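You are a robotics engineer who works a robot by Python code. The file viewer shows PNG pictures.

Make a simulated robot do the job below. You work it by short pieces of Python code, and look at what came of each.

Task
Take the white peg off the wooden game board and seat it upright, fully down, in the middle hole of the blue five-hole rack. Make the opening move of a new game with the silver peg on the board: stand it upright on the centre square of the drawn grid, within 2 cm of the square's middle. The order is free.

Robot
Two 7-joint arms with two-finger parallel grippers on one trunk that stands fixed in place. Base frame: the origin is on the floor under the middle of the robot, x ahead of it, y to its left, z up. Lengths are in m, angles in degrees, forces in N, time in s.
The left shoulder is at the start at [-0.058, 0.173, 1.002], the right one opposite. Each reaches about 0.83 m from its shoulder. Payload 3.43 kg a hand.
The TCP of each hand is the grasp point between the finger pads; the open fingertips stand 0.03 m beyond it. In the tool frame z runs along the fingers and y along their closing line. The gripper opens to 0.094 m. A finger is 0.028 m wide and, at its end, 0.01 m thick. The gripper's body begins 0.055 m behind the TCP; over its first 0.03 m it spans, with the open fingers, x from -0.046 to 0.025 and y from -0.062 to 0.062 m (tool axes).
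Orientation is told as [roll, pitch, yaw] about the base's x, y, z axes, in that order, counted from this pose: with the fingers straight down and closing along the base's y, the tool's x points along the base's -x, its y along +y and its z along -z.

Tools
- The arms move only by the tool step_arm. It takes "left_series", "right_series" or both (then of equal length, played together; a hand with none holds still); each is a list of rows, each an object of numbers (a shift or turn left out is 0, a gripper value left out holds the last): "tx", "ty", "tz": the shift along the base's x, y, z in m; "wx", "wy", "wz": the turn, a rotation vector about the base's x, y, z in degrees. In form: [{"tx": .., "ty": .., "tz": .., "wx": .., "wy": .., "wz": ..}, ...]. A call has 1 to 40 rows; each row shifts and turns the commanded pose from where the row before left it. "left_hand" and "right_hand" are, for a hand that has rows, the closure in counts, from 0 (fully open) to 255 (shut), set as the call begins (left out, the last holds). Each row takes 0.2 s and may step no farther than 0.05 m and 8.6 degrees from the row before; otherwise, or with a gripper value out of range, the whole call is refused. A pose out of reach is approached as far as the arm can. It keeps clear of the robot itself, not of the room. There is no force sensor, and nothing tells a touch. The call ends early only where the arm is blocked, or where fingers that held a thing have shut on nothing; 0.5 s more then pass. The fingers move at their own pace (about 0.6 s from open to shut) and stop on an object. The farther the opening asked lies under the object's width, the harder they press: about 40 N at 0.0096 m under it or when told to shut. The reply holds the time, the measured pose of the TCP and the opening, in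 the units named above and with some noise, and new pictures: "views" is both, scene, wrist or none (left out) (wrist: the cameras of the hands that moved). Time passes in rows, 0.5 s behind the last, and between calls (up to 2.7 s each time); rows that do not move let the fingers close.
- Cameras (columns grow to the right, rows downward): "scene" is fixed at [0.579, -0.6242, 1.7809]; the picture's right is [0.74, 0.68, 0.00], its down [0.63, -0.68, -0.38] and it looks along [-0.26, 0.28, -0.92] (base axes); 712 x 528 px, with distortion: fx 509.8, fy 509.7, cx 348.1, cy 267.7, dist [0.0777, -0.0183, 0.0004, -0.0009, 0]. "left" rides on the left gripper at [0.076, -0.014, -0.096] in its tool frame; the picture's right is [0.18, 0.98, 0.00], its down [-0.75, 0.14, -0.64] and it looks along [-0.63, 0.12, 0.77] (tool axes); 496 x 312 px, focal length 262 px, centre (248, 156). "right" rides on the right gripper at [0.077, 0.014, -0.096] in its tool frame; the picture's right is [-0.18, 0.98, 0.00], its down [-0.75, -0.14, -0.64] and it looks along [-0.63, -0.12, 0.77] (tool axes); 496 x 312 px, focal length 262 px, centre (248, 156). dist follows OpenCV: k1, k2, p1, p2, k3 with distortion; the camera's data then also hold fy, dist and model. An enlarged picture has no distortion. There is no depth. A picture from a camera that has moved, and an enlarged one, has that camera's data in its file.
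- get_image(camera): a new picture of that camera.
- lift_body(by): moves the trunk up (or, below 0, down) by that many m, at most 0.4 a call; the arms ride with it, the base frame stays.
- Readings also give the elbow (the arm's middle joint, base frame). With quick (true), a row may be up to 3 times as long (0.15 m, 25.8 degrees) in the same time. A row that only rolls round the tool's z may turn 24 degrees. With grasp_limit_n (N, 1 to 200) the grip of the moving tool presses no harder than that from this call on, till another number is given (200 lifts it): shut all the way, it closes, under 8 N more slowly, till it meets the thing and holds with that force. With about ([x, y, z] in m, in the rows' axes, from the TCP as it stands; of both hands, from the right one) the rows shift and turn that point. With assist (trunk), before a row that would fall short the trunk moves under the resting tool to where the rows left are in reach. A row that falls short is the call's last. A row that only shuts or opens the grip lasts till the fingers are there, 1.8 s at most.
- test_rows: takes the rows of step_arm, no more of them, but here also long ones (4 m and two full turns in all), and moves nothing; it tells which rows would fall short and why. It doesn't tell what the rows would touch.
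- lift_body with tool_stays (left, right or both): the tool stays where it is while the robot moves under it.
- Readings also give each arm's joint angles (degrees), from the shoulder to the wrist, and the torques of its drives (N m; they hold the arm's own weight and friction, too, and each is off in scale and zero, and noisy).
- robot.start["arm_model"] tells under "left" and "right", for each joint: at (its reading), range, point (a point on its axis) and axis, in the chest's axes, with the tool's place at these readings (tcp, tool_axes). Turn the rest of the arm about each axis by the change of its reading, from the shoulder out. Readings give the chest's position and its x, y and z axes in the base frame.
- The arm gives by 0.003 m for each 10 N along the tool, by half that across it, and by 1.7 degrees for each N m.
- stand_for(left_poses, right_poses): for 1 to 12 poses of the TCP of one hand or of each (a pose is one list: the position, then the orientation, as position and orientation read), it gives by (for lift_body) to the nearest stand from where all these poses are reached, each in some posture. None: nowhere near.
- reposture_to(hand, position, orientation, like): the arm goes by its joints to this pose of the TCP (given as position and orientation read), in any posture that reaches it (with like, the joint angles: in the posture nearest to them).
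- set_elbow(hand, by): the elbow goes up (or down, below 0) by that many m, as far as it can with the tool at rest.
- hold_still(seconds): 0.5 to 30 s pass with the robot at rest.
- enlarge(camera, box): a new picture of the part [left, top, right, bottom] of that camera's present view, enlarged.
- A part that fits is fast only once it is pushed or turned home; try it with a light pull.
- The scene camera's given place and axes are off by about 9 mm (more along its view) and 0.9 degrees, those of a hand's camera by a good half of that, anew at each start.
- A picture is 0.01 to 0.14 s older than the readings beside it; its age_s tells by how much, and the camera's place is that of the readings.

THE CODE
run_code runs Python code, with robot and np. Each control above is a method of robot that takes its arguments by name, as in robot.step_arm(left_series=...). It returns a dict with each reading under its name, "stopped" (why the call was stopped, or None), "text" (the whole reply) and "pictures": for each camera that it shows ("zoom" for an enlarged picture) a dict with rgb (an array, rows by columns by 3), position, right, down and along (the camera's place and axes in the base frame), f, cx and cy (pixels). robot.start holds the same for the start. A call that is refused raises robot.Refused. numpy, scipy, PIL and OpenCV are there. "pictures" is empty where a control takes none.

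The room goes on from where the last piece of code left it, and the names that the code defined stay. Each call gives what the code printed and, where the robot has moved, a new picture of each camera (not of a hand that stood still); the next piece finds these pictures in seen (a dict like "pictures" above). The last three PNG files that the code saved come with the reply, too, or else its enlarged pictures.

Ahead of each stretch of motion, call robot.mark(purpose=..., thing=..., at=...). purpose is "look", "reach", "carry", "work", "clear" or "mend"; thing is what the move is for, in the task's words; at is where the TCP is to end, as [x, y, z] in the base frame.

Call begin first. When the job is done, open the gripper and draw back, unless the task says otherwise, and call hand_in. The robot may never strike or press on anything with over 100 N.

Request:
begin()

```text
The code runs in /workdir/runs/start0.
time_s: 0.0
left_position: [0.2916, -0.0582, 1.1597]
left_orientation: [0.0, 0.0, -0.1]
left_finger_gap: 0.094
left_joint angles: [-53.2, 24.3, -4.0, 67.8, -17.8, 97.5, 47.1]
left_joint torques: [-5.14, -10.44, 2.56, -7.69, 0.07, -0.12, 0.11]
left_elbow: [0.0851, 0.1484, 1.2894]
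right_position: [0.2657, -0.3371, 1.1311]
right_orientation: [0.0, 0.0, -0.1]
right_finger_gap: 0.0939
right_joint angles: [19.8, -8.9, 12.0, 88.6, -16.6, 88.8, -10.6]
right_joint torques: [-1.75, -8.62, 2.01, -5.64, 0.0, 0.02, 0.02]
right_elbow: [-0.0256, -0.2763, 1.3083]
trunk travel left (down, up): [-0.279, 0.057]
chest position: [-0.0883, 0.0008, 1.006]
chest axes: [[0.9896, 0.0, -0.1442], [0.0, 1.0, 0.0], [0.1442, 0.0, 0.9896]]
at 0 s; pictures: scene, right, left
```

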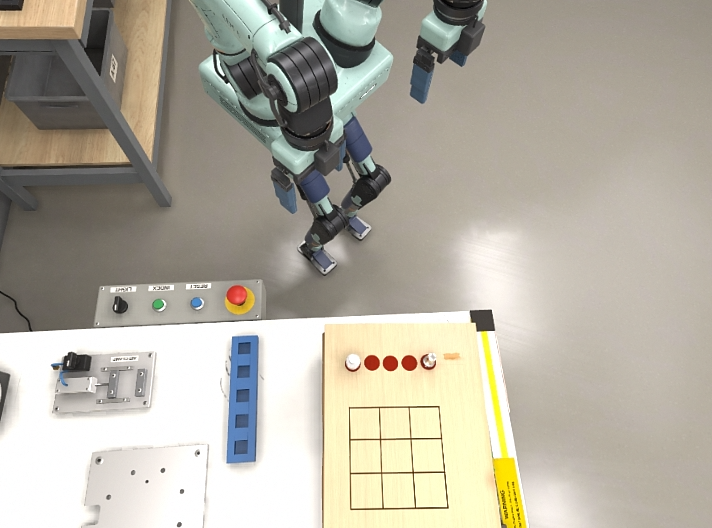

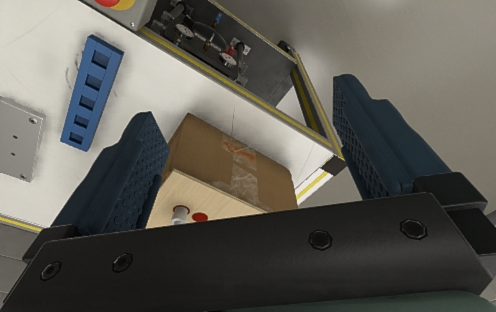

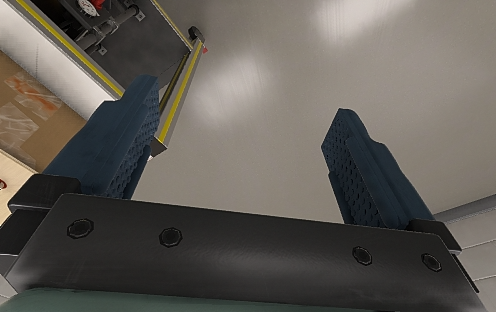

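```python
import numpy as np, cv2
from PIL import Image
print(robot.start.keys())
for k,v in robot.start.items():
    if k not in ('pictures',): print(k, v)
for c,p in robot.start['pictures'].items():
    print(c, {k:(v if k!='rgb' else v.shape) for k,v in p.items()})
z1=robot.enlarge(camera='scene', box=[330,330,470,400])
z2=robot.enlarge(camera='scene', box=[190,325,310,475])
z3=robot.enlarge(camera='scene', box=[310,310,530,528])
for z in (z1,z2,z3):
    print({k:(v if k!='rgb' else v.shape) for k,v in z['pictures']['zoom'].items()})
```

```text
dict_keys(['stopped', 'text', 'time_s', 'left_position', 'left_orientation', 'left_finger_gap', 'left_joint angles', 'left_joint torques', 'left_elbow', 'right_position', 'right_orientation', 'right_finger_gap', 'right_joint angles', 'right_joint torques', 'right_elbow', 'trunk travel left (down, up)', 'chest position', 'chest axes', 'pictures', 'arm_model'])
stopped None
text time_s: 0.0
left_position: [0.2916, -0.0582, 1.1597]
left_orientation: [0.0, 0.0, -0.1]
left_finger_gap: 0.094
left_joint angles: [-53.2, 24.3, -4.0, 67.8, -17.8, 97.5, 47.1]
left_joint torques: [-5.14, -10.44, 2.56, -7.69, 0.07, -0.12, 0.11]
left_elbow: [0.0851, 0.1484, 1.2894]
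right_position: [0.2657, -0.3371, 1.1311]
right_orientation: [0.0, 0.0, -0.1]
right_finger_gap: 0.0939
right_joint angles: [19.8, -8.9, 12.0, 88.6, -16.6, 88.8, -10.6]
right_joint torques: [-1.75, -8.62, 2.01, -5.64, 0.0, 0.02, 0.02]
right_elbow: [-0.0256, -0.2763, 1.3083]
trunk travel left (down, up): [-0.279, 0.057]
chest position: [-0.0883, 0.0008, 1.006]
chest axes: [[0.9896, 0.0, -0.1442], [0.0, 1.0, 0.0], [0.1442, 0.0, 0.9896]]
time_s 0.0
left_position [0.2916, -0.0582, 1.1597]
left_orientation [0.0, 0.0, -0.1]
left_finger_gap 0.094
left_joint angles [-53.2, 24.3, -4.0, 67.8, -17.8, 97.5, 47.1]
left_joint torques [-5.14, -10.44, 2.56, -7.69, 0.07, -0.12, 0.11]
left_elbow [0.0851, 0.1484, 1.2894]
right_position [0.2657, -0.3371, 1.1311]
right_orientation [0.0, 0.0, -0.1]
right_finger_gap 0.0939
right_joint angles [19.8, -8.9, 12.0, 88.6, -16.6, 88.8, -10.6]
right_joint torques [-1.75, -8.62, 2.01, -5.64, 0.0, 0.02, 0.02]
right_elbow [-0.0256, -0.2763, 1.3083]
trunk travel left (down, up) [-0.279, 0.057]
chest position [-0.0883, 0.0008, 1.006]
chest axes [[0.9896, 0.0, -0.1442], [0.0, 1.0, 0.0], [0.1442, 0.0, 0.9896]]
arm_model {'left': {'at': [-53.24, 24.26, -4.03, 67.83, -17.79, 97.54, 47.11], 'range': [[-129.0, 129.0], [-84.0, 118.0], [-147.0, 147.0], [2.0, 147.0], [-164.0, 164.0], [-115.0, 115.0], [-172.0, 172.0]], 'point': [[0.03, 0.1192, -0.1485], [0.03, 0.1734, 0.0], [0.0538, 0.1738, 0.0938], [0.1306, 0.1467, 0.3072], [0.1924, 0.0881, 0.3627], [0.3237, -0.0588, 0.4087], [0.3338, -0.0588, 0.3394]], 'axis': [[0.0, 0.3429, 0.9394], [0.8012, 0.5622, -0.2052], [-0.2459, -0.0034, -0.9693], [0.7609, 0.6189, -0.1952], [-0.6489, 0.7261, -0.2273], [0.7248, 0.6808, 0.1056], [-0.1443, 0.0001, 0.9896]], 'slides': [False, False, False, False, False, False, False], 'tcp': [0.3533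, -0.0588, 0.2058], 'tool_axes': [[-0.9896, -0.0004, -0.1443], [-0.0003, 1.0, -0.0001], [0.1443, -0.0001, -0.9896]]}, 'right': {'at': [19.77, -8.91, 11.96, 88.56, -16.62, 88.79, -10.56], 'range': [[-129.0, 129.0], [-84.0, 118.0], [-147.0, 147.0], [2.0, 147.0], [-164.0, 164.0], [-115.0, 115.0], [-172.0, 172.0]], 'point': [[0.03, -0.1192, -0.1485], [0.03, -0.1734, 0.0], [0.0159, -0.2014, 0.0915], [0.0178, -0.273, 0.3084], [0.1046, -0.3006, 0.3534], [0.3021, -0.3377, 0.3779], [0.3121, -0.3377, 0.3086]], 'axis': [[0.0, 0.3429, -0.9394], [0.3383, 0.884, 0.3227], [-0.1458, -0.2895, 0.946], [0.1384, 0.9409, 0.3093], [0.9756, -0.1832, 0.1209], [0.1813, 0.9831, 0.0265], [0.1442, 0.0001, -0.9896]], 'slides': [False, False, False, False, False, False, False], 'tcp': [0.3316, -0.3377, 0.175], 'tool_axes': [[-0.9896, 0.0001, -0.1442], [0.0, 1.0, 0.0001], [0.1442, 0.0001, -0.9896]]}}
scene {'position': array([ 0.579 , -0.6242,  1.7809]), 'right': array([0.7351, 0.6779, 0.    ]), 'down': array([ 0.6264, -0.6792, -0.3824]), 'along': array([-0.2593,  0.2811, -0.924 ]), 'f': 509.8, 'cx': 348.1, 'cy': 267.7, 'fy': 509.7, 'dist': array([ 0.0777, -0.0183,  0.0004, -0.0009,  0.    ]), 'model': 'radial', 'age_s': 0.08, 'rgb': (528, 712, 3)}
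right {'position': array([ 0.188 , -0.3215,  1.2281]), 'right': array([1.848e-01, 9.828e-01, 3.000e-04]), 'down': array([ 0.7534, -0.1419,  0.6419]), 'along': array([ 0.631 , -0.1184, -0.7668]), 'f': 262.4, 'cx': 248.0, 'cy': 156.0, 'age_s': 0.031, 'rgb': (312, 496, 3)}
left {'position': array([ 0.2151, -0.0735,  1.2551]), 'right': array([-1.843e-01,  9.828e-01, -6.000e-04]), 'down': array([0.7531, 0.1416, 0.6426]), 'along': array([ 0.6317,  0.1178, -0.7663]), 'f': 262.4, 'cx': 248.0, 'cy': 156.0, 'age_s': 0.037, 'rgb': (312, 496, 3)}
{'position': array([ 0.579 , -0.6242,  1.7809]), 'right': array([0.7351, 0.6779, 0.    ]), 'down': array([ 0.6264, -0.6792, -0.3824]), 'along': array([-0.2593,  0.2811, -0.924 ]), 'f': 2604.2, 'cx': 92.2, 'cy': -231.5, 'age_s': 0.08, 'rgb': (526, 712, 3)}
{'position': array([ 0.579 , -0.6242,  1.7809]), 'right': array([0.7351, 0.6779, 0.    ]), 'down': array([ 0.6264, -0.6792, -0.3824]), 'along': array([-0.2593,  0.2811, -0.924 ]), 'f': 1813.1, 'cx': 701.2, 'cy': -202.0, 'age_s': 0.08, 'rgb': (526, 712, 3)}
{'position': array([ 0.579 , -0.6242,  1.7809]), 'right': array([0.7351, 0.6779, 0.    ]), 'down': array([ 0.6264, -0.6792, -0.3824]), 'along': array([-0.2593,  0.2811, -0.924 ]), 'f': 1256.0, 'cx': 180.7, 'cy': -103.4, 'age_s': 0.08, 'rgb': (526, 712, 3)}
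at 0 s; pictures: 002_zoom.png, 003_zoom.png, 004_zoom.png
```

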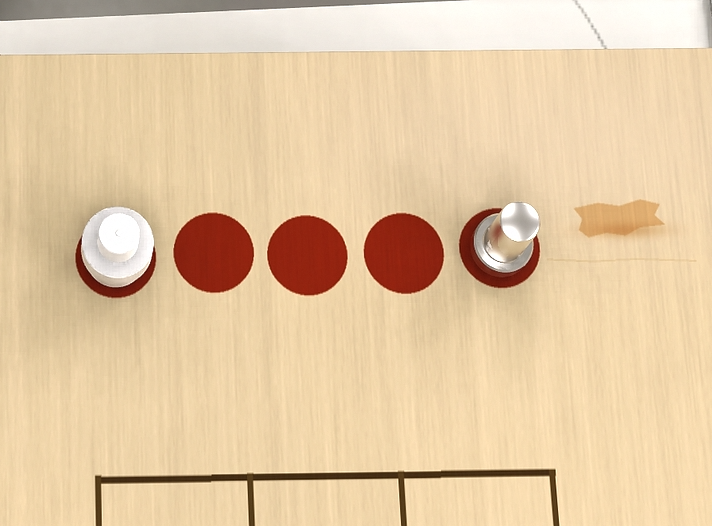

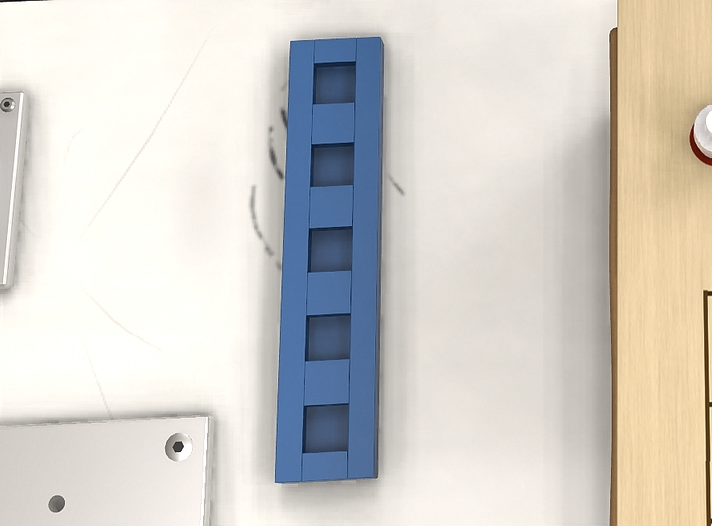

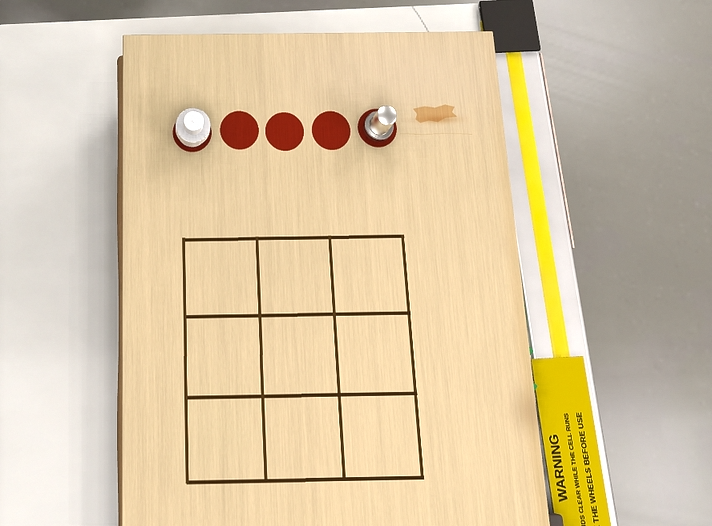

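```python
r1=robot.enlarge(camera='right', box=[140,170,240,240])
r2=robot.enlarge(camera='right', box=[10,25,190,160])
r3=robot.enlarge(camera='right', box=[130,90,360,240])
for z in (r1,r2,r3):
    print({k:(v if k!='rgb' else v.shape) for k,v in z['pictures']['zoom'].items()})
```

```text
{'position': array([ 0.188 , -0.3215,  1.2281]), 'right': array([1.848e-01, 9.828e-01, 3.000e-04]), 'down': array([ 0.7534, -0.1419,  0.6419]), 'along': array([ 0.631 , -0.1184, -0.7668]), 'f': 1169.4, 'cx': 506.5, 'cy': -62.4, 'age_s': 0.031, 'rgb': (312, 496, 3)}
{'position': array([ 0.188 , -0.3215,  1.2281]), 'right': array([1.848e-01, 9.828e-01, 3.000e-04]), 'down': array([ 0.7534, -0.1419,  0.6419]), 'along': array([ 0.631 , -0.1184, -0.7668]), 'f': 606.3, 'cx': 573.2, 'cy': 302.8, 'age_s': 0.031, 'rgb': (312, 496, 3)}
{'position': array([ 0.188 , -0.3215,  1.2281]), 'right': array([1.848e-01, 9.828e-01, 3.000e-04]), 'down': array([ 0.7534, -0.1419,  0.6419]), 'along': array([ 0.631 , -0.1184, -0.7668]), 'f': 545.7, 'cx': 254.2, 'cy': 137.3, 'age_s': 0.031, 'rgb': (312, 496, 3)}
at 0 s; pictures: 005_zoom.png, 006_zoom.png, 007_zoom.png
```

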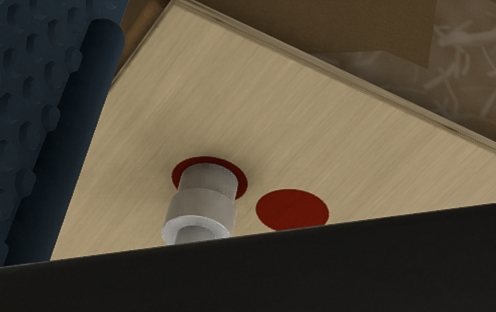

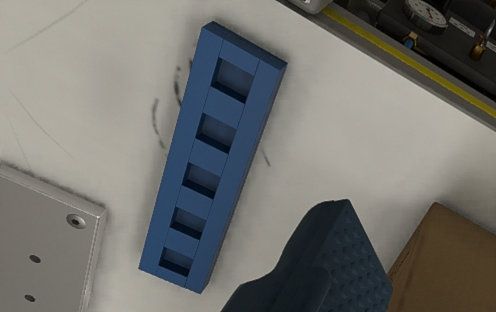

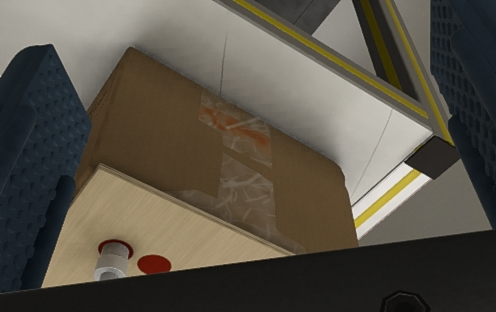

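```python
def P(z): return z['pictures']['zoom']
def ray(p,uv):
    u,v=uv
    if 'dist' in p:
        K=np.array([[p['f'],0,p['cx']],[0,p.get('fy',p['f']),p['cy']],[0,0,1]])
        x,y=cv2.undistortPoints(np.array([[[u,v]]],float),K,np.array(p['dist']))[0,0]
    else:
        x=(u-p['cx'])/p['f']; y=(v-p['cy'])/p['f']
    d=x*np.array(p['right'])+y*np.array(p['down'])+np.array(p['along'])
    return np.array(p['position']),d/np.linalg.norm(d)
def tri(*obs):
    A=np.zeros((3,3));b=np.zeros(3);rs=[]
    for p,uv in obs:
        o,d=ray(p,uv);M=np.eye(3)-np.outer(d,d);A+=M;b+=M@o;rs.append((o,M))
    X=np.linalg.solve(A,b)
    return X,[float(np.linalg.norm(M@(X-o))) for o,M in rs]
def onz(p,uv,z):
    o,d=ray(p,uv);return o+d*(z-o[2])/d[2]
def proj(p,X):
    v=np.array(X)-p['position'];a=v@p['along']
    return np.array([p['cx']+p['f']*(v@p['right'])/a,p['cy']+p['f']*(v@p['down'])/a])
np.set_printoptions(precision=4,suppress=True)
print('spot2',tri((P(z1),(213.5,252)),(P(r1),(292,211))))
print('spot1',tri((P(z1),(116,257)),(P(r1),(210,179))))
print('corner',tri((P(z3),(123,35)),(P(r3),(100,166))))
for n,a,b in [('rack NL',(290,41),(203,27)),('NR',(381,37),(283,70)),('FL',(275,482),(138,268)),('FR',(375,479),(200,294))]:
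    print(n,tri((P(z2),a),(P(r2),b)))
print('table corner',tri((P(z3),(484,52)),(P(r3),(404,161))))
a=robot.enlarge(camera='scene', box=[335,345,371,379])
b=robot.enlarge(camera='scene', box=[411,343,447,377])
```

```text
spot2 (array([ 0.4958, -0.4645,  0.9777]), [0.010117277762606408, 0.010117277762606437])
spot1 (array([ 0.4749, -0.4866,  0.977 ]), [0.009848681876149271, 0.009848681876149208])
corner (array([ 0.3972, -0.4697,  0.9734]), [0.009788382055914948, 0.009788382055914794])
rack NL (array([ 0.2491, -0.5826,  0.8171]), [0.009666094748305924, 0.00966609474830589])
NR (array([ 0.2838, -0.5463,  0.8169]), [0.010387142896906043, 0.010387142896906136])
FL (array([ 0.4108, -0.7387,  0.8246]), [0.009036285581539707, 0.00903628558153976])
FR (array([ 0.4457, -0.7039,  0.8246]), [0.009015892105466779, 0.009015892105466883])
table corner (array([ 0.5768, -0.2538,  0.8194]), [0.012682793493923636, 0.012682793493923612])
at 0 s; pictures: 008_zoom.png, 009_zoom.png
```

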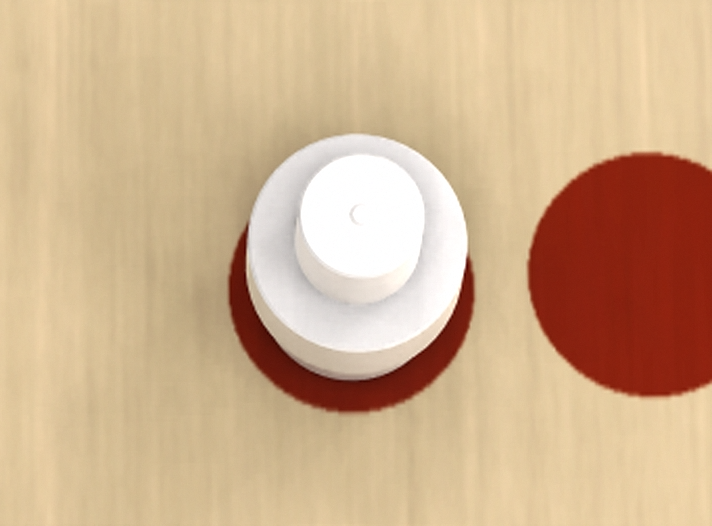

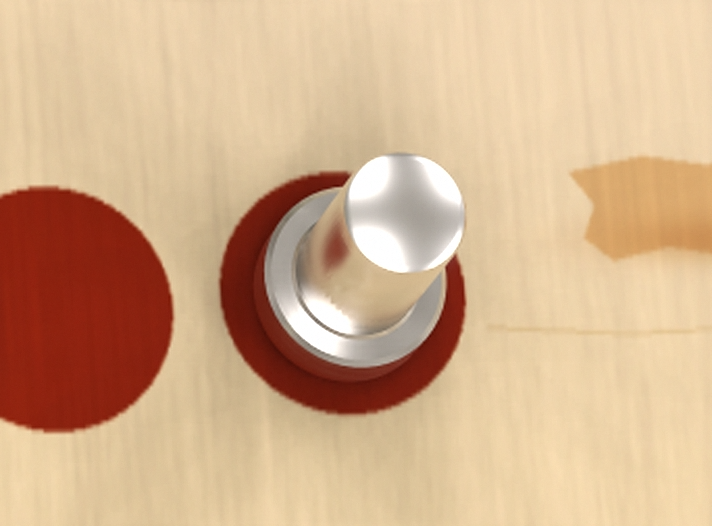

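```python
zb=0.976
A=P(a);B=P(b)
print({k:v for k,v in A.items() if k!='rgb'})
def dia(p,u1,u2,v,z): return np.linalg.norm(onz(p,(u1,v),z)-onz(p,(u2,v),z))
s1=onz(A,(352,289),zb); s5=onz(B,(342.5,292),zb)
print('spot1',s1,dia(A,229,475,289,zb),'spot5',s5)
for h in (0.02,0.03,0.04,0.05,0.06,0.07):
    print(h,'white top',onz(A,(362,215),zb+h),dia(A,300,424,215,zb+h),'collar',onz(A,(358,243),zb+h),dia(A,249,467,243,zb+h),'silver top',onz(B,(406,213),zb+h),dia(B,347,465,213,zb+h))
print('silver base',dia(B,264,446,277,zb+0.008))
g=[onz(P(z3),uv,zb) for uv in [(260,315),(335,314),(340,395),(263,396)]]
print(np.array(g),np.mean(g,0))
hh=[onz(P(z2),uv,0.82) for uv in [(309,228),(353,227),(351.5,270),(307.5,272)]]
print(np.array(hh),np.mean(hh,0),[np.linalg.norm(hh[i]-hh[i-1]) for i in range(4)])
G=np.mean(g,0);H=np.mean(hh,0)
for yaw in (0,-20,-45,-60):
  for nm,pp in (('w',s1+[0,0,0.04]),('s',s5+[0,0,0.04]),('G',G+[0,0,0.04]),('H',H+[0,0,0.03])):
    try:
        r=robot.stand_for(right_poses=[list(map(float,pp))+[0,0,yaw]])
        print(yaw,nm,r['text'])
    except Exception as e: print(e)
```

```text
{'position': array([ 0.579 , -0.6242,  1.7809]), 'right': array([0.7351, 0.6779, 0.    ]), 'down': array([ 0.6264, -0.6792, -0.3824]), 'along': array([-0.2593,  0.2811, -0.924 ]), 'f': 7951.6, 'cx': 279.5, 'cy': -1203.6, 'age_s': 0.08}
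spot1 [ 0.4699 -0.495   0.976 ] 0.02500584805808698 spot5 [ 0.5554 -0.412   0.976 ]
0.02 white top [ 0.4683 -0.4921  0.996 ] 0.01233546239473563 collar [ 0.4699 -0.4945  0.996 ] 0.021657147759224588 silver top [ 0.5556 -0.4068  0.996 ] 0.01178658729714221
0.03 white top [ 0.4697 -0.4938  1.006 ] 0.012178302726055072 collar [ 0.4713 -0.4961  1.006 ] 0.021381225377275045 silver top [ 0.5559 -0.4096  1.006 ] 0.011636420558740602
0.04 white top [ 0.4711 -0.4955  1.016 ] 0.012021143057374553 collar [ 0.4727 -0.4978  1.016 ] 0.02110530299532535 silver top [ 0.5562 -0.4123  1.016 ] 0.011486253820338955
0.05 white top [ 0.4725 -0.4972  1.026 ] 0.011863983388693957 collar [ 0.4741 -0.4994  1.026 ] 0.020829380613375807 silver top [ 0.5565 -0.4151  1.026 ] 0.011336087081937386
0.06 white top [ 0.474  -0.4989  1.036 ] 0.011706823720013401 collar [ 0.4755 -0.5011  1.036 ] 0.020553458231426187 silver top [ 0.5568 -0.4179  1.036 ] 0.011185920343535738
0.07 white top [ 0.4754 -0.5005  1.046 ] 0.011549664051332885 collar [ 0.4769 -0.5027  1.046 ] 0.020277535849476568 silver top [ 0.5571 -0.4206  1.046 ] 0.011035753605134093
silver base 0.01839993927890574
[[ 0.5758 -0.5494  0.976 ]
 [ 0.609  -0.518   0.976 ]
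 [ 0.6407 -0.5512  0.976 ]
 [ 0.6074 -0.5827  0.976 ]] [ 0.6082 -0.5503  0.976 ]
[[ 0.3235 -0.6494  0.82  ]
 [ 0.3401 -0.6335  0.82  ]
 [ 0.3556 -0.649   0.82  ]
 [ 0.3396 -0.6652  0.82  ]] [ 0.3397 -0.6493  0.82  ] [np.float64(0.022468806758327124), np.float64(0.022948360696494044), np.float64(0.02196223620344616), np.float64(0.022720030694719295)]
0 w by: None
0 s by: None
0 G by: None
0 H by: None
-20 w by: None
-20 s by: None
-20 G by: None
-20 H by: None
-45 w by: None
-45 s by: None
-45 G by: None
-45 H by: None
-60 w by: None
-60 s by: None
-60 G by: None
-60 H by: None
at 0 s; pictures: scene
```

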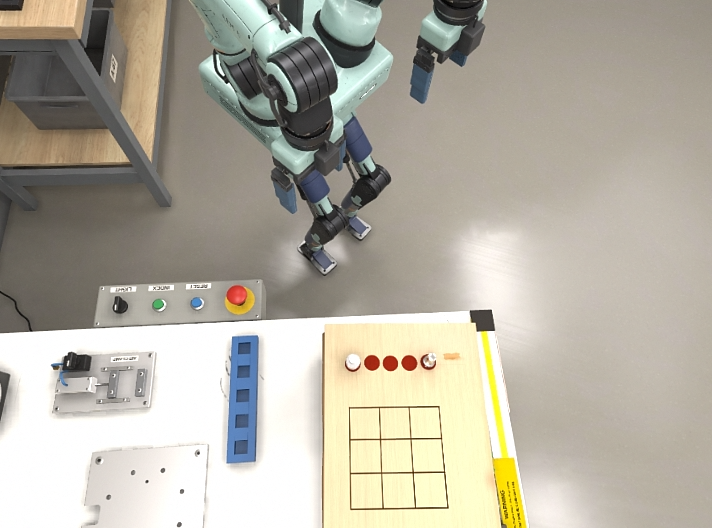

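```python
from scipy.spatial.transform import Rotation as Rot
from scipy.optimize import least_squares
R0=np.diag([-1.,1,-1])
def Rtool(rpy): return Rot.from_euler('xyz',rpy,degrees=True).as_matrix()@R0
def rpy_of(R): return Rot.from_matrix(R@R0.T).as_euler('xyz',degrees=True)
AM=robot.start['arm_model']
def fk(q,hand='right',chest=None):
    m=AM[hand]
    cp,ca=chest if chest is not None else (np.array(robot.start['chest position']),np.array(robot.start['chest axes']).T)
    R=np.eye(3);t=np.zeros(3);pts=[]
    for i in range(7):
        ax=np.array(m['axis'][i]);ax/=np.linalg.norm(ax);p=np.array(m['point'][i])
        pts.append(cp+ca@(R@p+t))
        Ri=Rot.from_rotvec(ax*np.radians(q[i]-m['at'][i])).as_matrix()
        t=t+R@(p-Ri@p);R=R@Ri
    return cp+ca@(R@np.array(m['tcp'])+t), ca@R@np.array(m['tool_axes']).T, np.array(pts)
q0=np.array(robot.start['right_joint angles'])
print(fk(q0))
for e in (2,10,20,30,50):
    q=q0.copy();q[3]=e;pts=fk(q)[2];print(e,np.linalg.norm(pts[5]-pts[1]))
for nm,pp,yaw in (('w',s1+[0,0,0.035],-35),('s',s5+[0,0,0.035],-25),('G',G+[0,0,0.035],-30),('H',H+[0,0,0.02],-45)):
  for tilt in (10,20,30,40,50,60,70):
    r=robot.stand_for(right_poses=[list(map(float,pp))+[0,-tilt,yaw]])
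    print(nm,tilt,Rtool([0,-tilt,yaw])[:,2],r['text'])
```

```text
(array([ 0.265 , -0.3367,  1.1311]), array([[-1.0001, -0.0011, -0.0009],
       [-0.001 ,  1.    ,  0.0006],
       [ 0.0009,  0.0006, -1.0001]]), array([[-0.08  , -0.1184,  0.8547],
       [-0.0586, -0.1726,  1.0017],
       [-0.0594, -0.2006,  1.0943],
       [-0.0262, -0.2722,  1.3086],
       [ 0.0663, -0.2998,  1.3406],
       [ 0.2653, -0.3368,  1.3362],
       [ 0.2651, -0.3367,  1.2661]]))
2 0.6211584844506689
10 0.6238523589833092
20 0.6229521644577353
30 0.6173183876655487
50 0.5920583318823757
w 10 [ 0.1422 -0.0996 -0.9848] by: None
w 20 [ 0.2802 -0.1962 -0.9397] by: 0.0
w 30 [ 0.4096 -0.2868 -0.866 ] by: 0.0
w 40 [ 0.5265 -0.3687 -0.766 ] by: 0.0
w 50 [ 0.6275 -0.4394 -0.6428] by: 0.0
w 60 [ 0.7094 -0.4967 -0.5   ] by: 0.0
w 70 [ 0.7698 -0.539  -0.342 ] by: 0.0
s 10 [ 0.1574 -0.0734 -0.9848] by: None
s 20 [ 0.31   -0.1445 -0.9397] by: None
s 30 [ 0.4532 -0.2113 -0.866 ] by: 0.0
s 40 [ 0.5826 -0.2717 -0.766 ] by: 0.0
s 50 [ 0.6943 -0.3237 -0.6428] by: 0.0
s 60 [ 0.7849 -0.366  -0.5   ] by: 0.0
s 70 [ 0.8517 -0.3971 -0.342 ] by: 0.0
G 10 [ 0.1504 -0.0868 -0.9848] by: None
G 20 [ 0.2962 -0.171  -0.9397] by: None
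G 30 [ 0.433 -0.25  -0.866] by: None
G 40 [ 0.5567 -0.3214 -0.766 ] by: None
G 50 [ 0.6634 -0.383  -0.6428] by: None
G 60 [ 0.75  -0.433 -0.5  ] by: None
G 70 [ 0.8138 -0.4698 -0.342 ] by: 0.0
H 10 [ 0.1228 -0.1228 -0.9848] by: 0.0
H 20 [ 0.2418 -0.2418 -0.9397] by: 0.0
H 30 [ 0.3536 -0.3536 -0.866 ] by: 0.0
H 40 [ 0.4545 -0.4545 -0.766 ] by: 0.0
H 50 [ 0.5417 -0.5417 -0.6428] by: 0.0
H 60 [ 0.6124 -0.6124 -0.5   ] by: 0.0
H 70 [ 0.6645 -0.6645 -0.342 ] by: 0.0
at 0 s; pictures: scene
```

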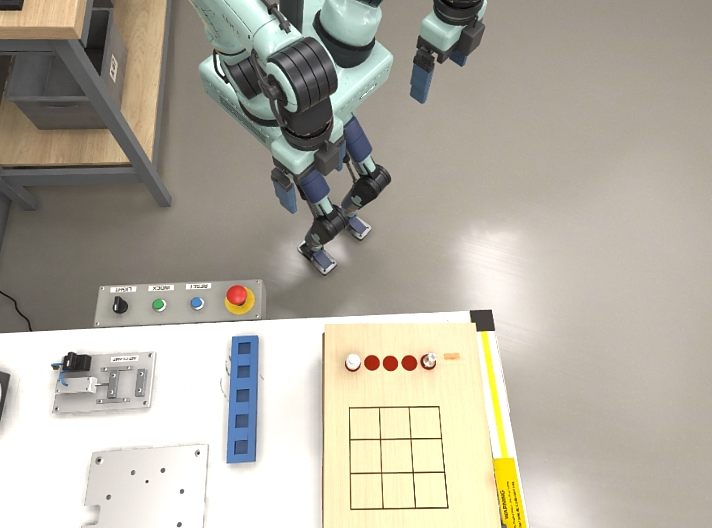

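```python
g1=robot.enlarge(camera='scene', box=[240,90,380,230])
g2=robot.enlarge(camera='scene', box=[385,0,515,110])
for yaw in (-30,):
  for tilt in (45,48,51,54,57,60,63):
    for ext in (0.015,0.022):
        pp=G+[0,0,0.03]-Rtool([0,-tilt,yaw])[:,2]*ext
        r=robot.stand_for(right_poses=[list(map(float,pp))+[0,-tilt,yaw]])
        w=pp-Rtool([0,-tilt,yaw])[:,2]*0.205
        print(tilt,ext,np.linalg.norm(w-fk(q0)[2][1]).round(4),r['text'])
```

```text
45 0.015 0.6314 by: None
45 0.022 0.6279 by: None
48 0.015 0.6217 by: None
48 0.022 0.6178 by: None
51 0.015 0.6123 by: None
51 0.022 0.6081 by: None
54 0.015 0.6034 by: None
54 0.022 0.5988 by: None
57 0.015 0.595 by: None
57 0.022 0.5901 by: 0.0
60 0.015 0.5871 by: 0.0
60 0.022 0.5819 by: 0.0
63 0.015 0.5798 by: 0.0
63 0.022 0.5743 by: 0.0
at 0 s; pictures: scene, 056_zoom.png, 057_zoom.png
```

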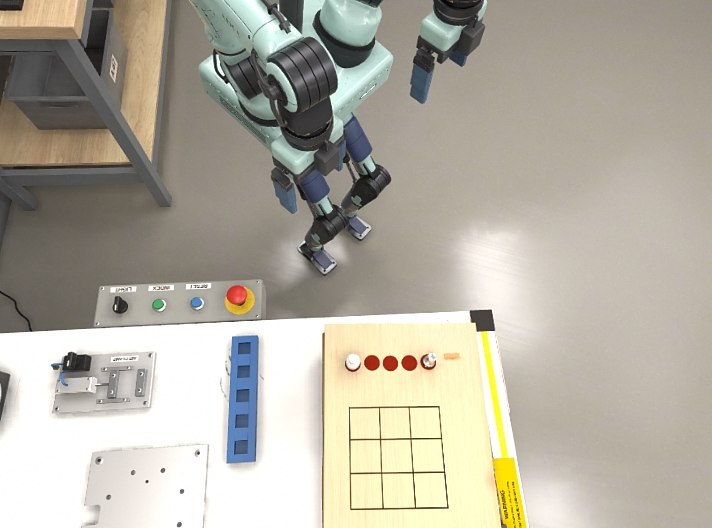

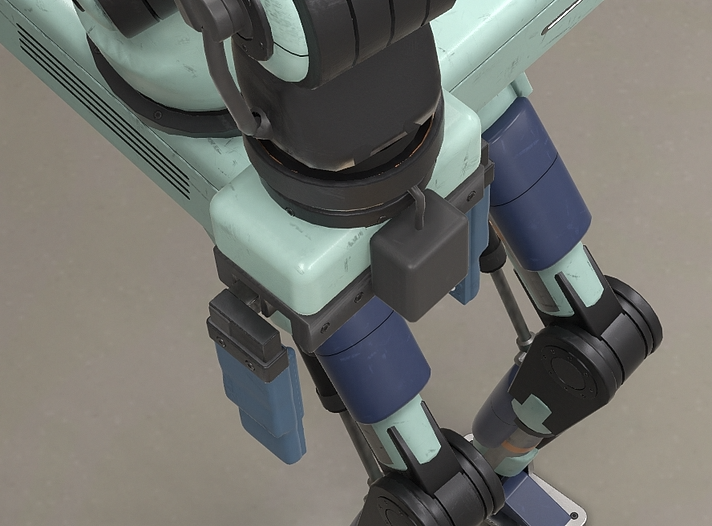

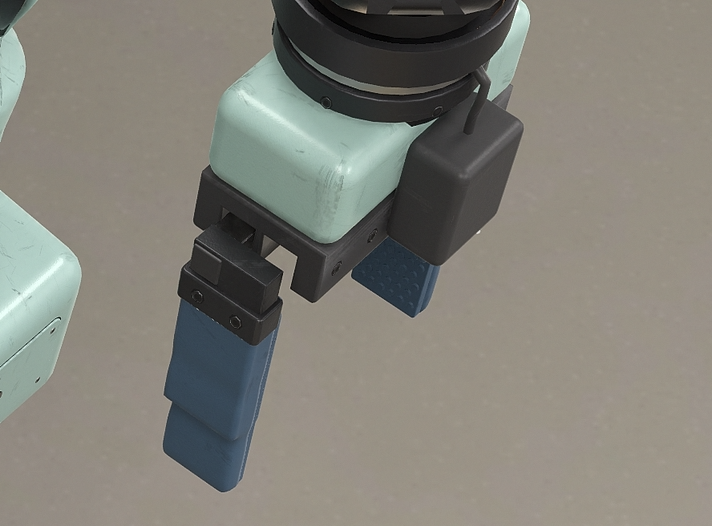

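```python
print('cam L in g2',proj(P(g2),robot.start['pictures']['left']['position']),'cam R in g1',proj(P(g1),robot.start['pictures']['right']['position']))
for hand,pz in (('left',g2),('right',g1)):
    p=np.array(robot.start[hand+'_position']);R=Rtool(robot.start[hand+'_orientation'])
    for t in [(-0.014,-0.047,0.03),(-0.014,-0.057,0.03),(0.014,-0.057,0.03),(-0.014,0.047,0.03),(0.014,0.047,0.03)]:
        print(hand,t,proj(P(pz),p+R@np.array(t)))
def row(p0,Ra,p1,Rb):
    w=Rot.from_matrix(Rb@Ra.T).as_rotvec(degrees=True);d=np.array(p1)-p0
    return dict(tx=float(d[0]),ty=float(d[1]),tz=float(d[2]),wx=float(w[0]),wy=float(w[1]),wz=float(w[2]))
p0=np.array(robot.start['right_position']);Ra=Rtool(robot.start['right_orientation'])
for tilt in (45,48,51,54,57):
    Rb=Rtool([0,-tilt,-30]);pp=G+[0,0,0.03]-Rb[:,2]*0.02
    w=pp-Rb[:,2]*0.205
    print(tilt,np.linalg.norm(w-fk(q0)[2][1]).round(4),robot.test_rows(right_series=[row(p0,Ra,pp,Rb)])['text'])
```

```text
cam L in g2 [222.9508 -75.1338] cam R in g1 [271.4294   4.9278]
left (-0.014, -0.047, 0.03) [323.6191 449.5951]
left (-0.014, -0.057, 0.03) [304.3754 467.5019]
left (0.014, -0.057, 0.03) [238.0075 421.3517]
left (-0.014, 0.047, 0.03) [498.2614 287.0858]
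left (0.014, 0.047, 0.03) [432.5117 244.0563]
right (-0.014, -0.047, 0.03) [356.1473 441.7001]
right (-0.014, -0.057, 0.03) [338.5677 457.9039]
right (0.014, -0.057, 0.03) [288.948 416.155]
right (-0.014, 0.047, 0.03) [515.3637 294.9435]
right (0.014, 0.047, 0.03) [465.9451 256.1738]
45 0.6289 right hand would fall short: row 1 (row 1: the arm is stretched; short by 0.005 m and 1.0 degrees; the last pose is in reach with the trunk moved by 0.05 m; with assist the robot looks for a place from which the rows are in reach)
48 0.6189 every row is in reach
51 0.6093 every row is in reach
54 0.6001 every row is in reach
57 0.5915 every row is in reach
at 0 s; pictures: scene
```

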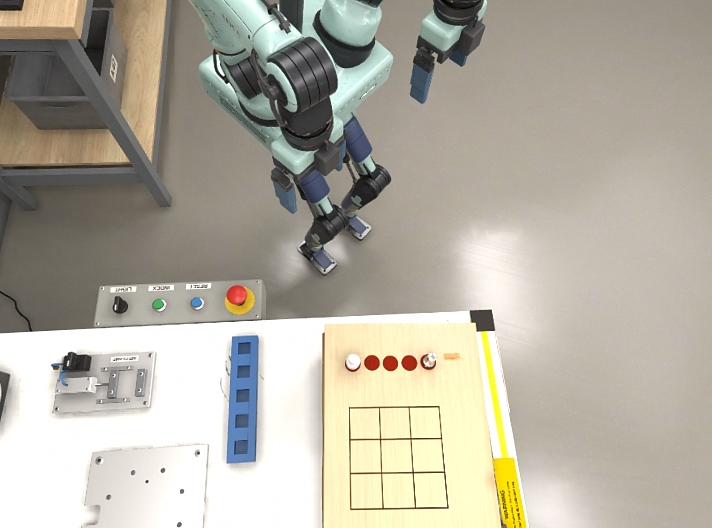

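```python
def mosaic(cam,box=None,S=4):
    W,Hh=(712,528) if cam=='scene' else (496,312)
    f0,cx0,cy0=(509.8,348.1,267.7) if cam=='scene' else (262.4,248.,156.)
    if box is None: box=[0,0,W,Hh]
    l,t,r,b_=box
    ow,oh=int((r-l)*S),int((b_-t)*S)
    f=f0*S;cx=(cx0-l)*S;cy=(cy0-t)*S
    acc=np.zeros((oh,ow,3));wt=np.zeros((oh,ow))
    tw,th=W/S,Hh/S
    nx=max(1,int(np.ceil((r-l)/(tw*0.92))));ny=max(1,int(np.ceil((b_-t)/(th*0.92))))
    poses=[]
    for j in range(ny):
        for i in range(nx):
            x0=l+(r-l-tw)*(i/(nx-1) if nx>1 else .5);y0=t+(b_-t-th)*(j/(ny-1) if ny>1 else .5)
            x0=min(max(x0,0),W-tw);y0=min(max(y0,0),Hh-th)
            z=P(robot.enlarge(camera=cam,box=[int(x0),int(y0),int(x0+tw),int(y0+th)]))
            s=f/z['f']
            M=np.array([[s,0,cx-s*z['cx']+0.5*s-0.5],[0,s,cy-s*z['cy']+0.5*s-0.5]])
            w=np.minimum.outer(np.minimum(np.arange(z['rgb'].shape[0]),np.arange(z['rgb'].shape[0])[::-1]),np.minimum(np.arange(z['rgb'].shape[1]),np.arange(z['rgb'].shape[1])[::-1])).astype(np.float32).clip(0,15)
            acc+=cv2.warpAffine(z['rgb'].astype(np.float32)*w[...,None],M,(ow,oh));wt+=cv2.warpAffine(w,M,(ow,oh))
            poses.append(np.r_[z['position'],z['right'],z['down'],z['along']])
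    m=np.mean(poses,0)
    return dict(rgb=(acc/np.maximum(wt,1e-3)[...,None]).clip(0,255).astype(np.uint8),position=m[:3],right=m[3:6],down=m[6:9],along=m[9:],f=f,cx=cx,cy=cy,cam=cam)
def show(p,name,box=None,s=1,marks=()):
    im=p['rgb'].copy()
    l=t=0
    if box is not None:
        l,t,r,b_=box;im=im[t:b_,l:r].copy()
    if s!=1: im=cv2.resize(im,None,fx=s,fy=s,interpolation=cv2.INTER_CUBIC if s>1 else cv2.INTER_AREA)
    for m in marks:
        cv2.circle(im,(int(round(((m[0]-l)*s-.5)*16)),int(round(((m[1]-t)*s-.5)*16))),20,(0,255,0),-1,cv2.LINE_AA,4)
    Image.fromarray(im).save(name)
V0=mosaic('right',S=4)
S0=mosaic('scene',[80,270,530,528],S=4)
SG0=mosaic('scene',[250,0,500,230],S=4)
show(V0,'v0.png');show(S0,'s0.png');show(SG0,'sg0.png')
```

```text
at 0 s; pictures: v0.png, s0.png, sg0.png
```

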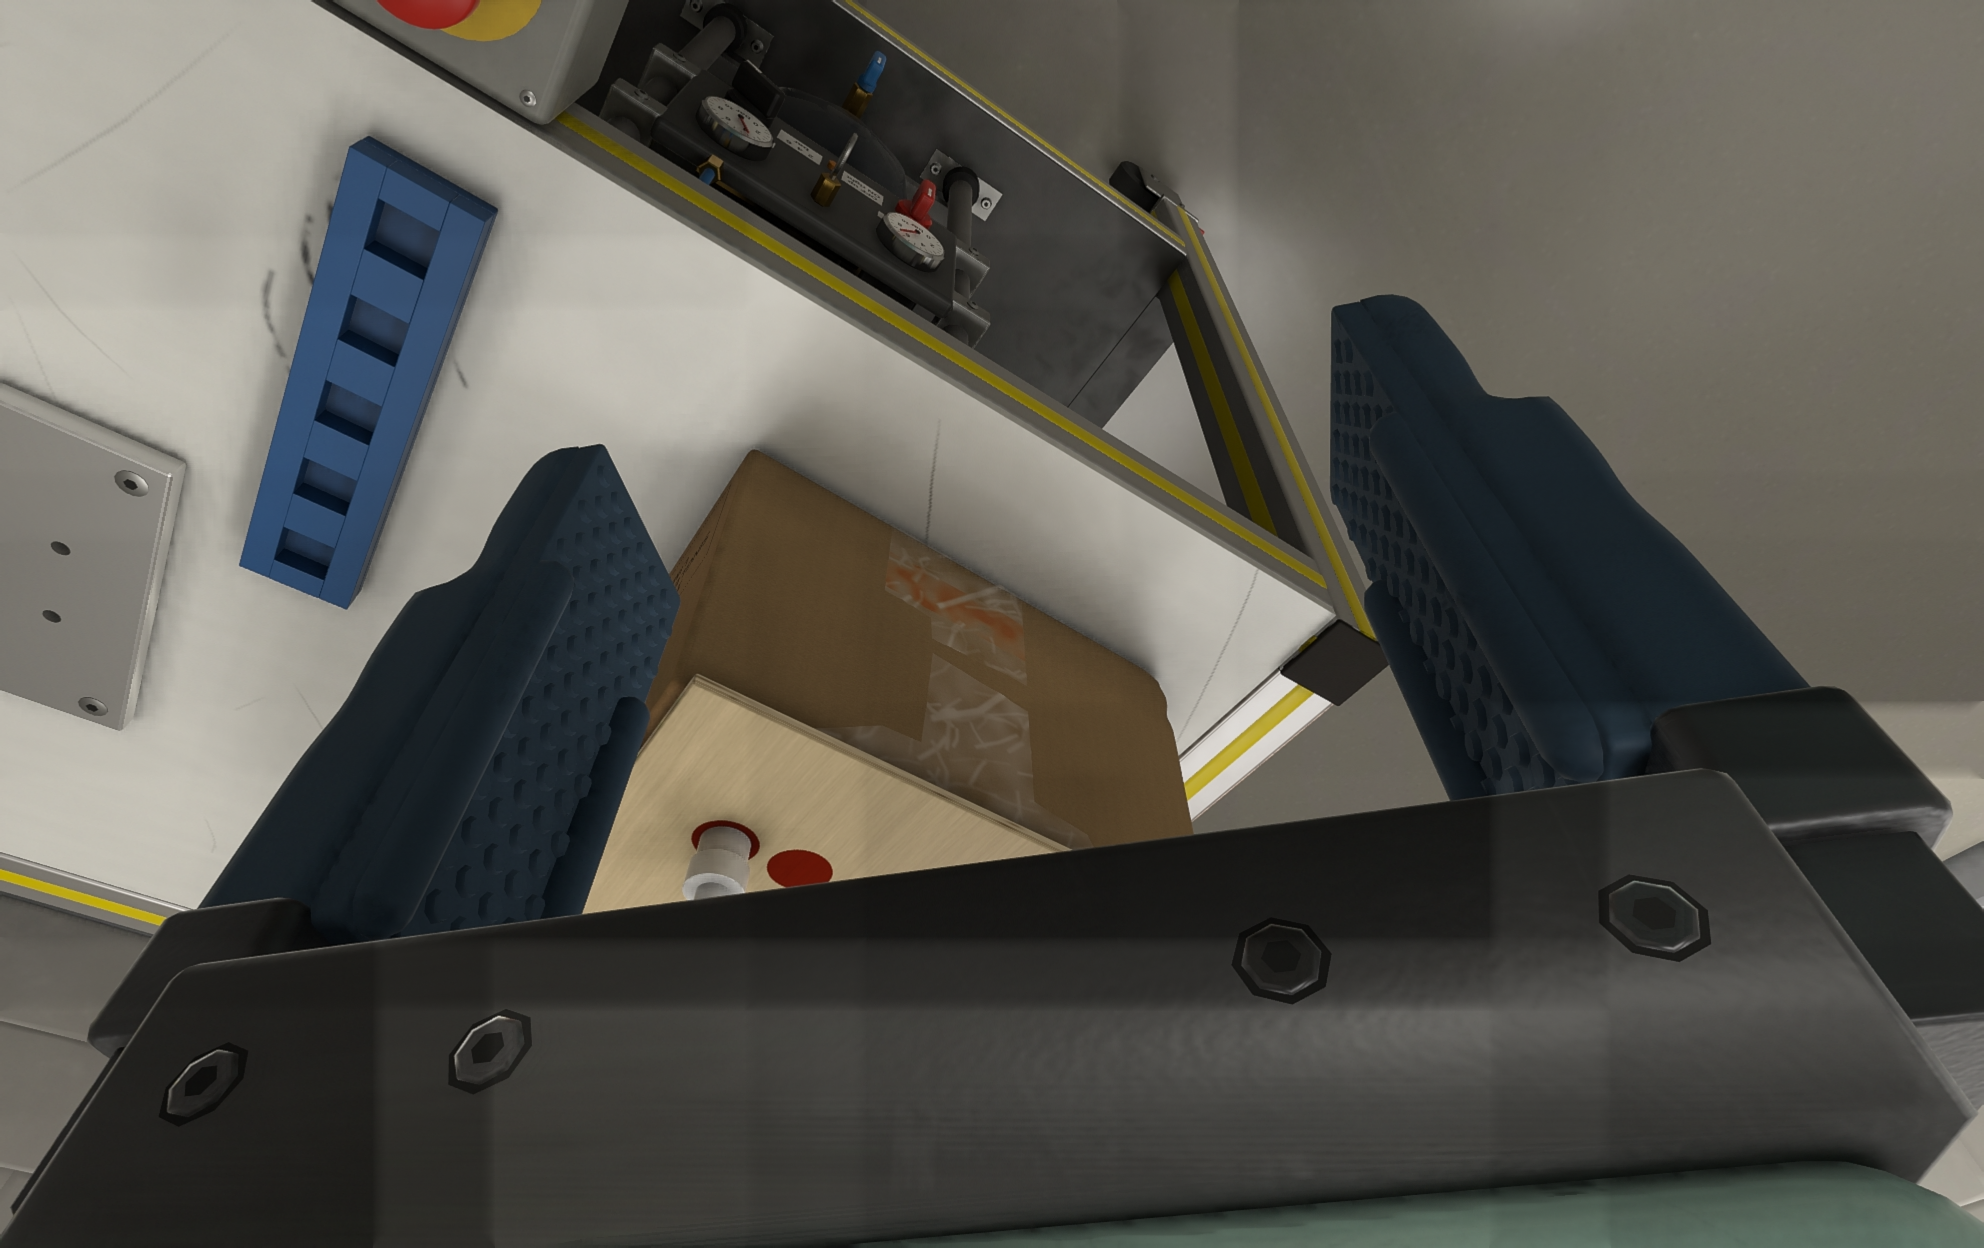

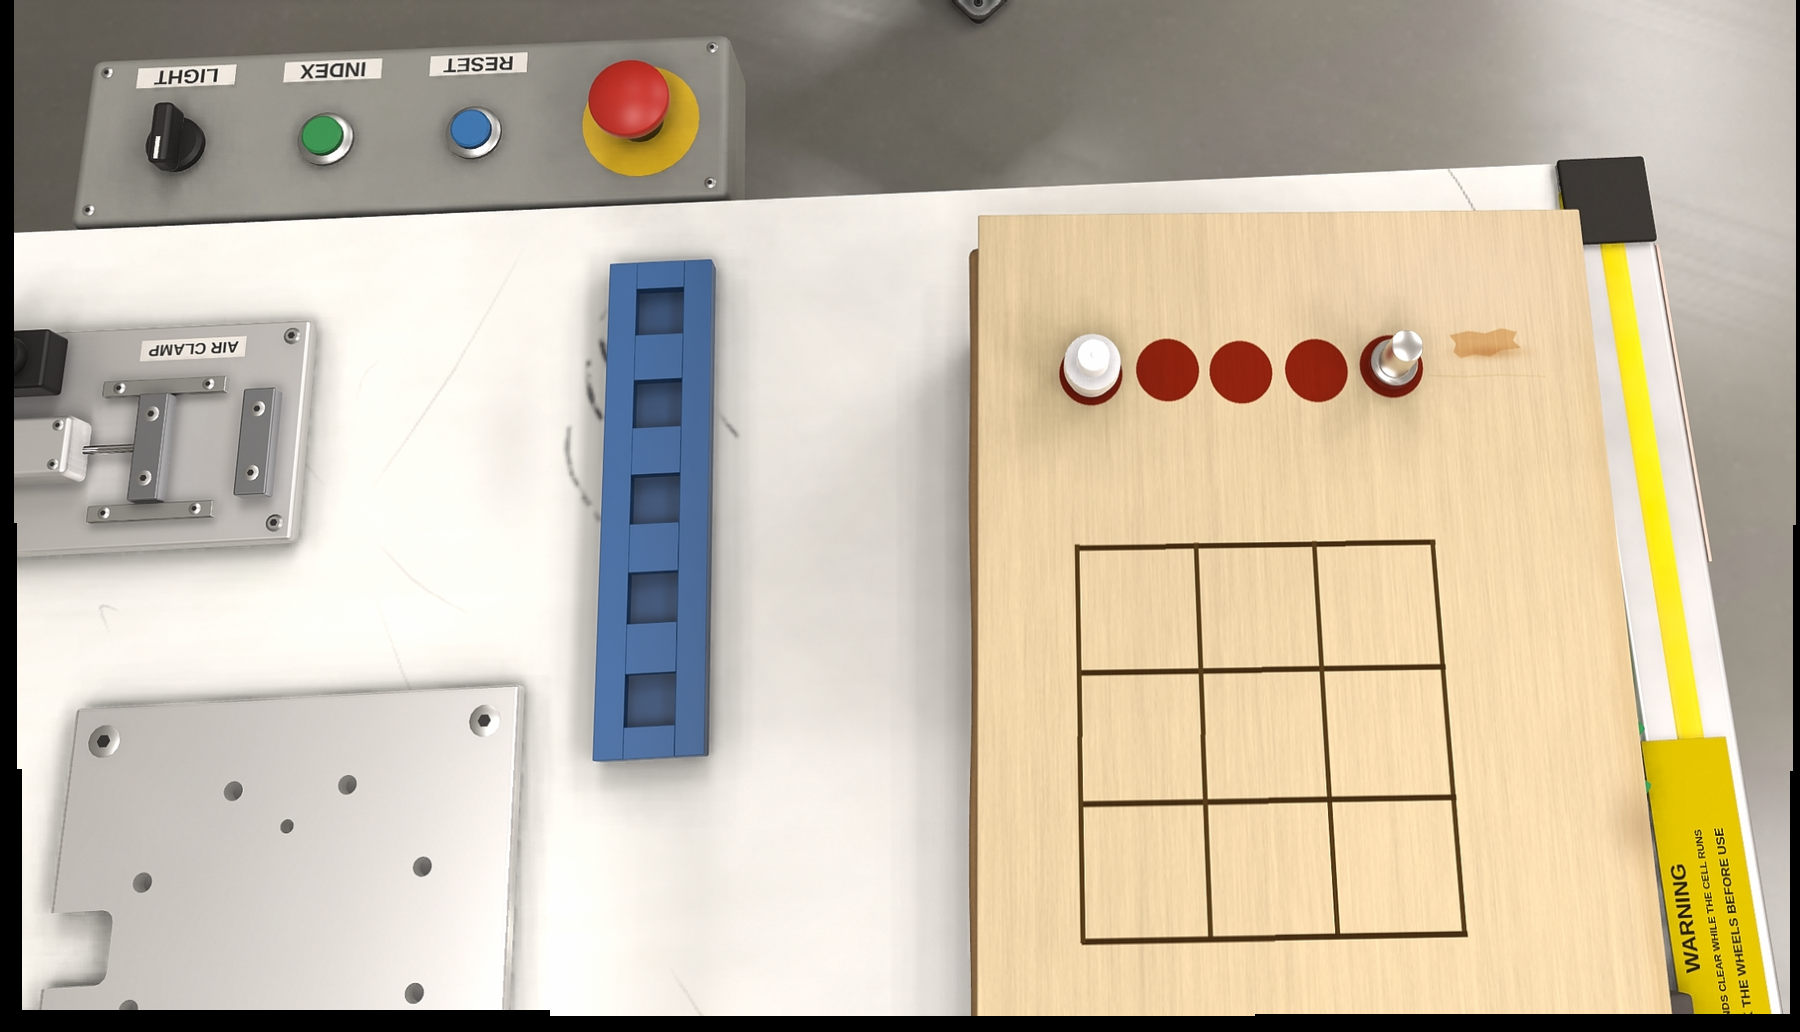

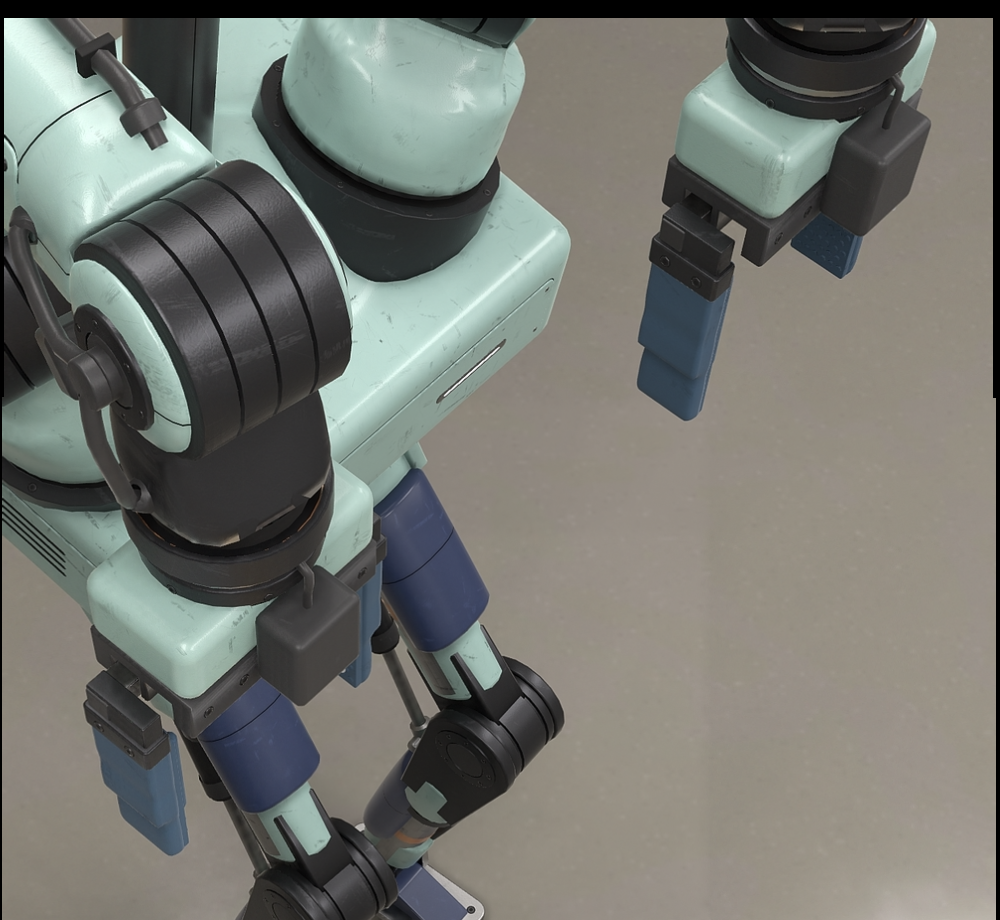

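```python
from scipy.spatial.transform import Slerp
from scipy.interpolate import CubicSpline, PchipInterpolator
cmd={'p':np.array(robot.start['right_position']),'R':Rtool(robot.start['right_orientation'])}
LOG=[]
def plan(way,v=0.035,w=6.0,nmin=2,bez=False):
    ps=[cmd['p']]+[np.array(x[0],float) for x in way]
    Rs=[cmd['R']]+[Rtool(x[1]) if np.shape(x[1])==(3,) else x[1] for x in way]
    c=[0]
    for i in range(1,len(ps)):
        ang=np.degrees(Rot.from_matrix(Rs[i]@Rs[i-1].T).magnitude())
        c.append(c[-1]+max(np.linalg.norm(ps[i]-ps[i-1])/v,ang/w,1e-3))
    c=np.array(c);n=max(nmin,int(np.ceil(c[-1]*1.4)))
    u=np.linspace(0,1,n+1);s=(0.8*(3*u**2-2*u**3)+0.2*u)*c[-1];s=np.clip(s,0,c[-1])
    pp=PchipInterpolator(c,np.array(ps))(s);RR=Slerp(c,Rot.from_matrix(Rs))(s).as_matrix()
    return [row(pp[i],RR[i],pp[i+1],RR[i+1]) for i in range(n)],pp,RR
def brief(r):
    for k in ('stopped','time_s','right_position','right_orientation','right_finger_gap','right_joint angles','right_joint torques','right_elbow','chest position'):
        print(k,r.get(k))
def go(way,hand=None,v=0.035,w=6.0,nmin=2,**kw):
    rows,pp,RR=plan(way,v,w,nmin)
    if hand is not None: kw['right_hand']=hand
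    r=robot.step_arm(right_series=rows,**kw)
    cmd['p'],cmd['R']=pp[-1],RR[-1];LOG.append(r);brief(r);print('cmd',cmd['p'],rpy_of(cmd['R']),len(rows),'rows')
    return r
V0['tcp']=np.array(robot.start['right_position']);V0['R']=Rtool(robot.start['right_orientation'])
ori=[0,-25,-40]
pre=np.array([0.482,-0.482,1.007])-Rtool(ori)[:,2]*0.085
rows,pp,RR=plan([(pre,ori)])
t=robot.test_rows(right_series=rows)['text'];print(t,pre)
if 'every row is in reach' in t:
    robot.mark(purpose='reach',thing='white peg',at=[float(x) for x in pre])
    r=go([(pre,ori)],hand=140)
    V1=mosaic('right',S=4);V1['tcp']=np.array(r['right_position']);V1['R']=Rtool(r['right_orientation']);V1['gap']=r['right_finger_gap']
    S1=mosaic('scene',[250,200,480,420],S=5)
    show(V1,'v1.png');show(S1,'s1.png')
```

```text
every row is in reach [ 0.4545 -0.4589  1.084 ]
stopped None
time_s 2.9
right_position [0.4531, -0.4604, 1.0849]
right_orientation [0.2, -25.0, -40.1]
right_finger_gap 0.0424
right_joint angles [19.2, 17.5, 7.0, 61.4, -30.3, 65.6, 26.6]
right_joint torques [-3.42, -14.39, 1.9, -6.34, -0.22, -0.39, 0.02]
right_elbow [0.1024, -0.311, 1.2484]
chest position [-0.0883, 0.0008, 1.006]
cmd [ 0.4545 -0.4589  1.084 ] [  0. -25. -40.] 11 rows
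at 3 s; pictures: scene, right, v1.png, s1.png
```

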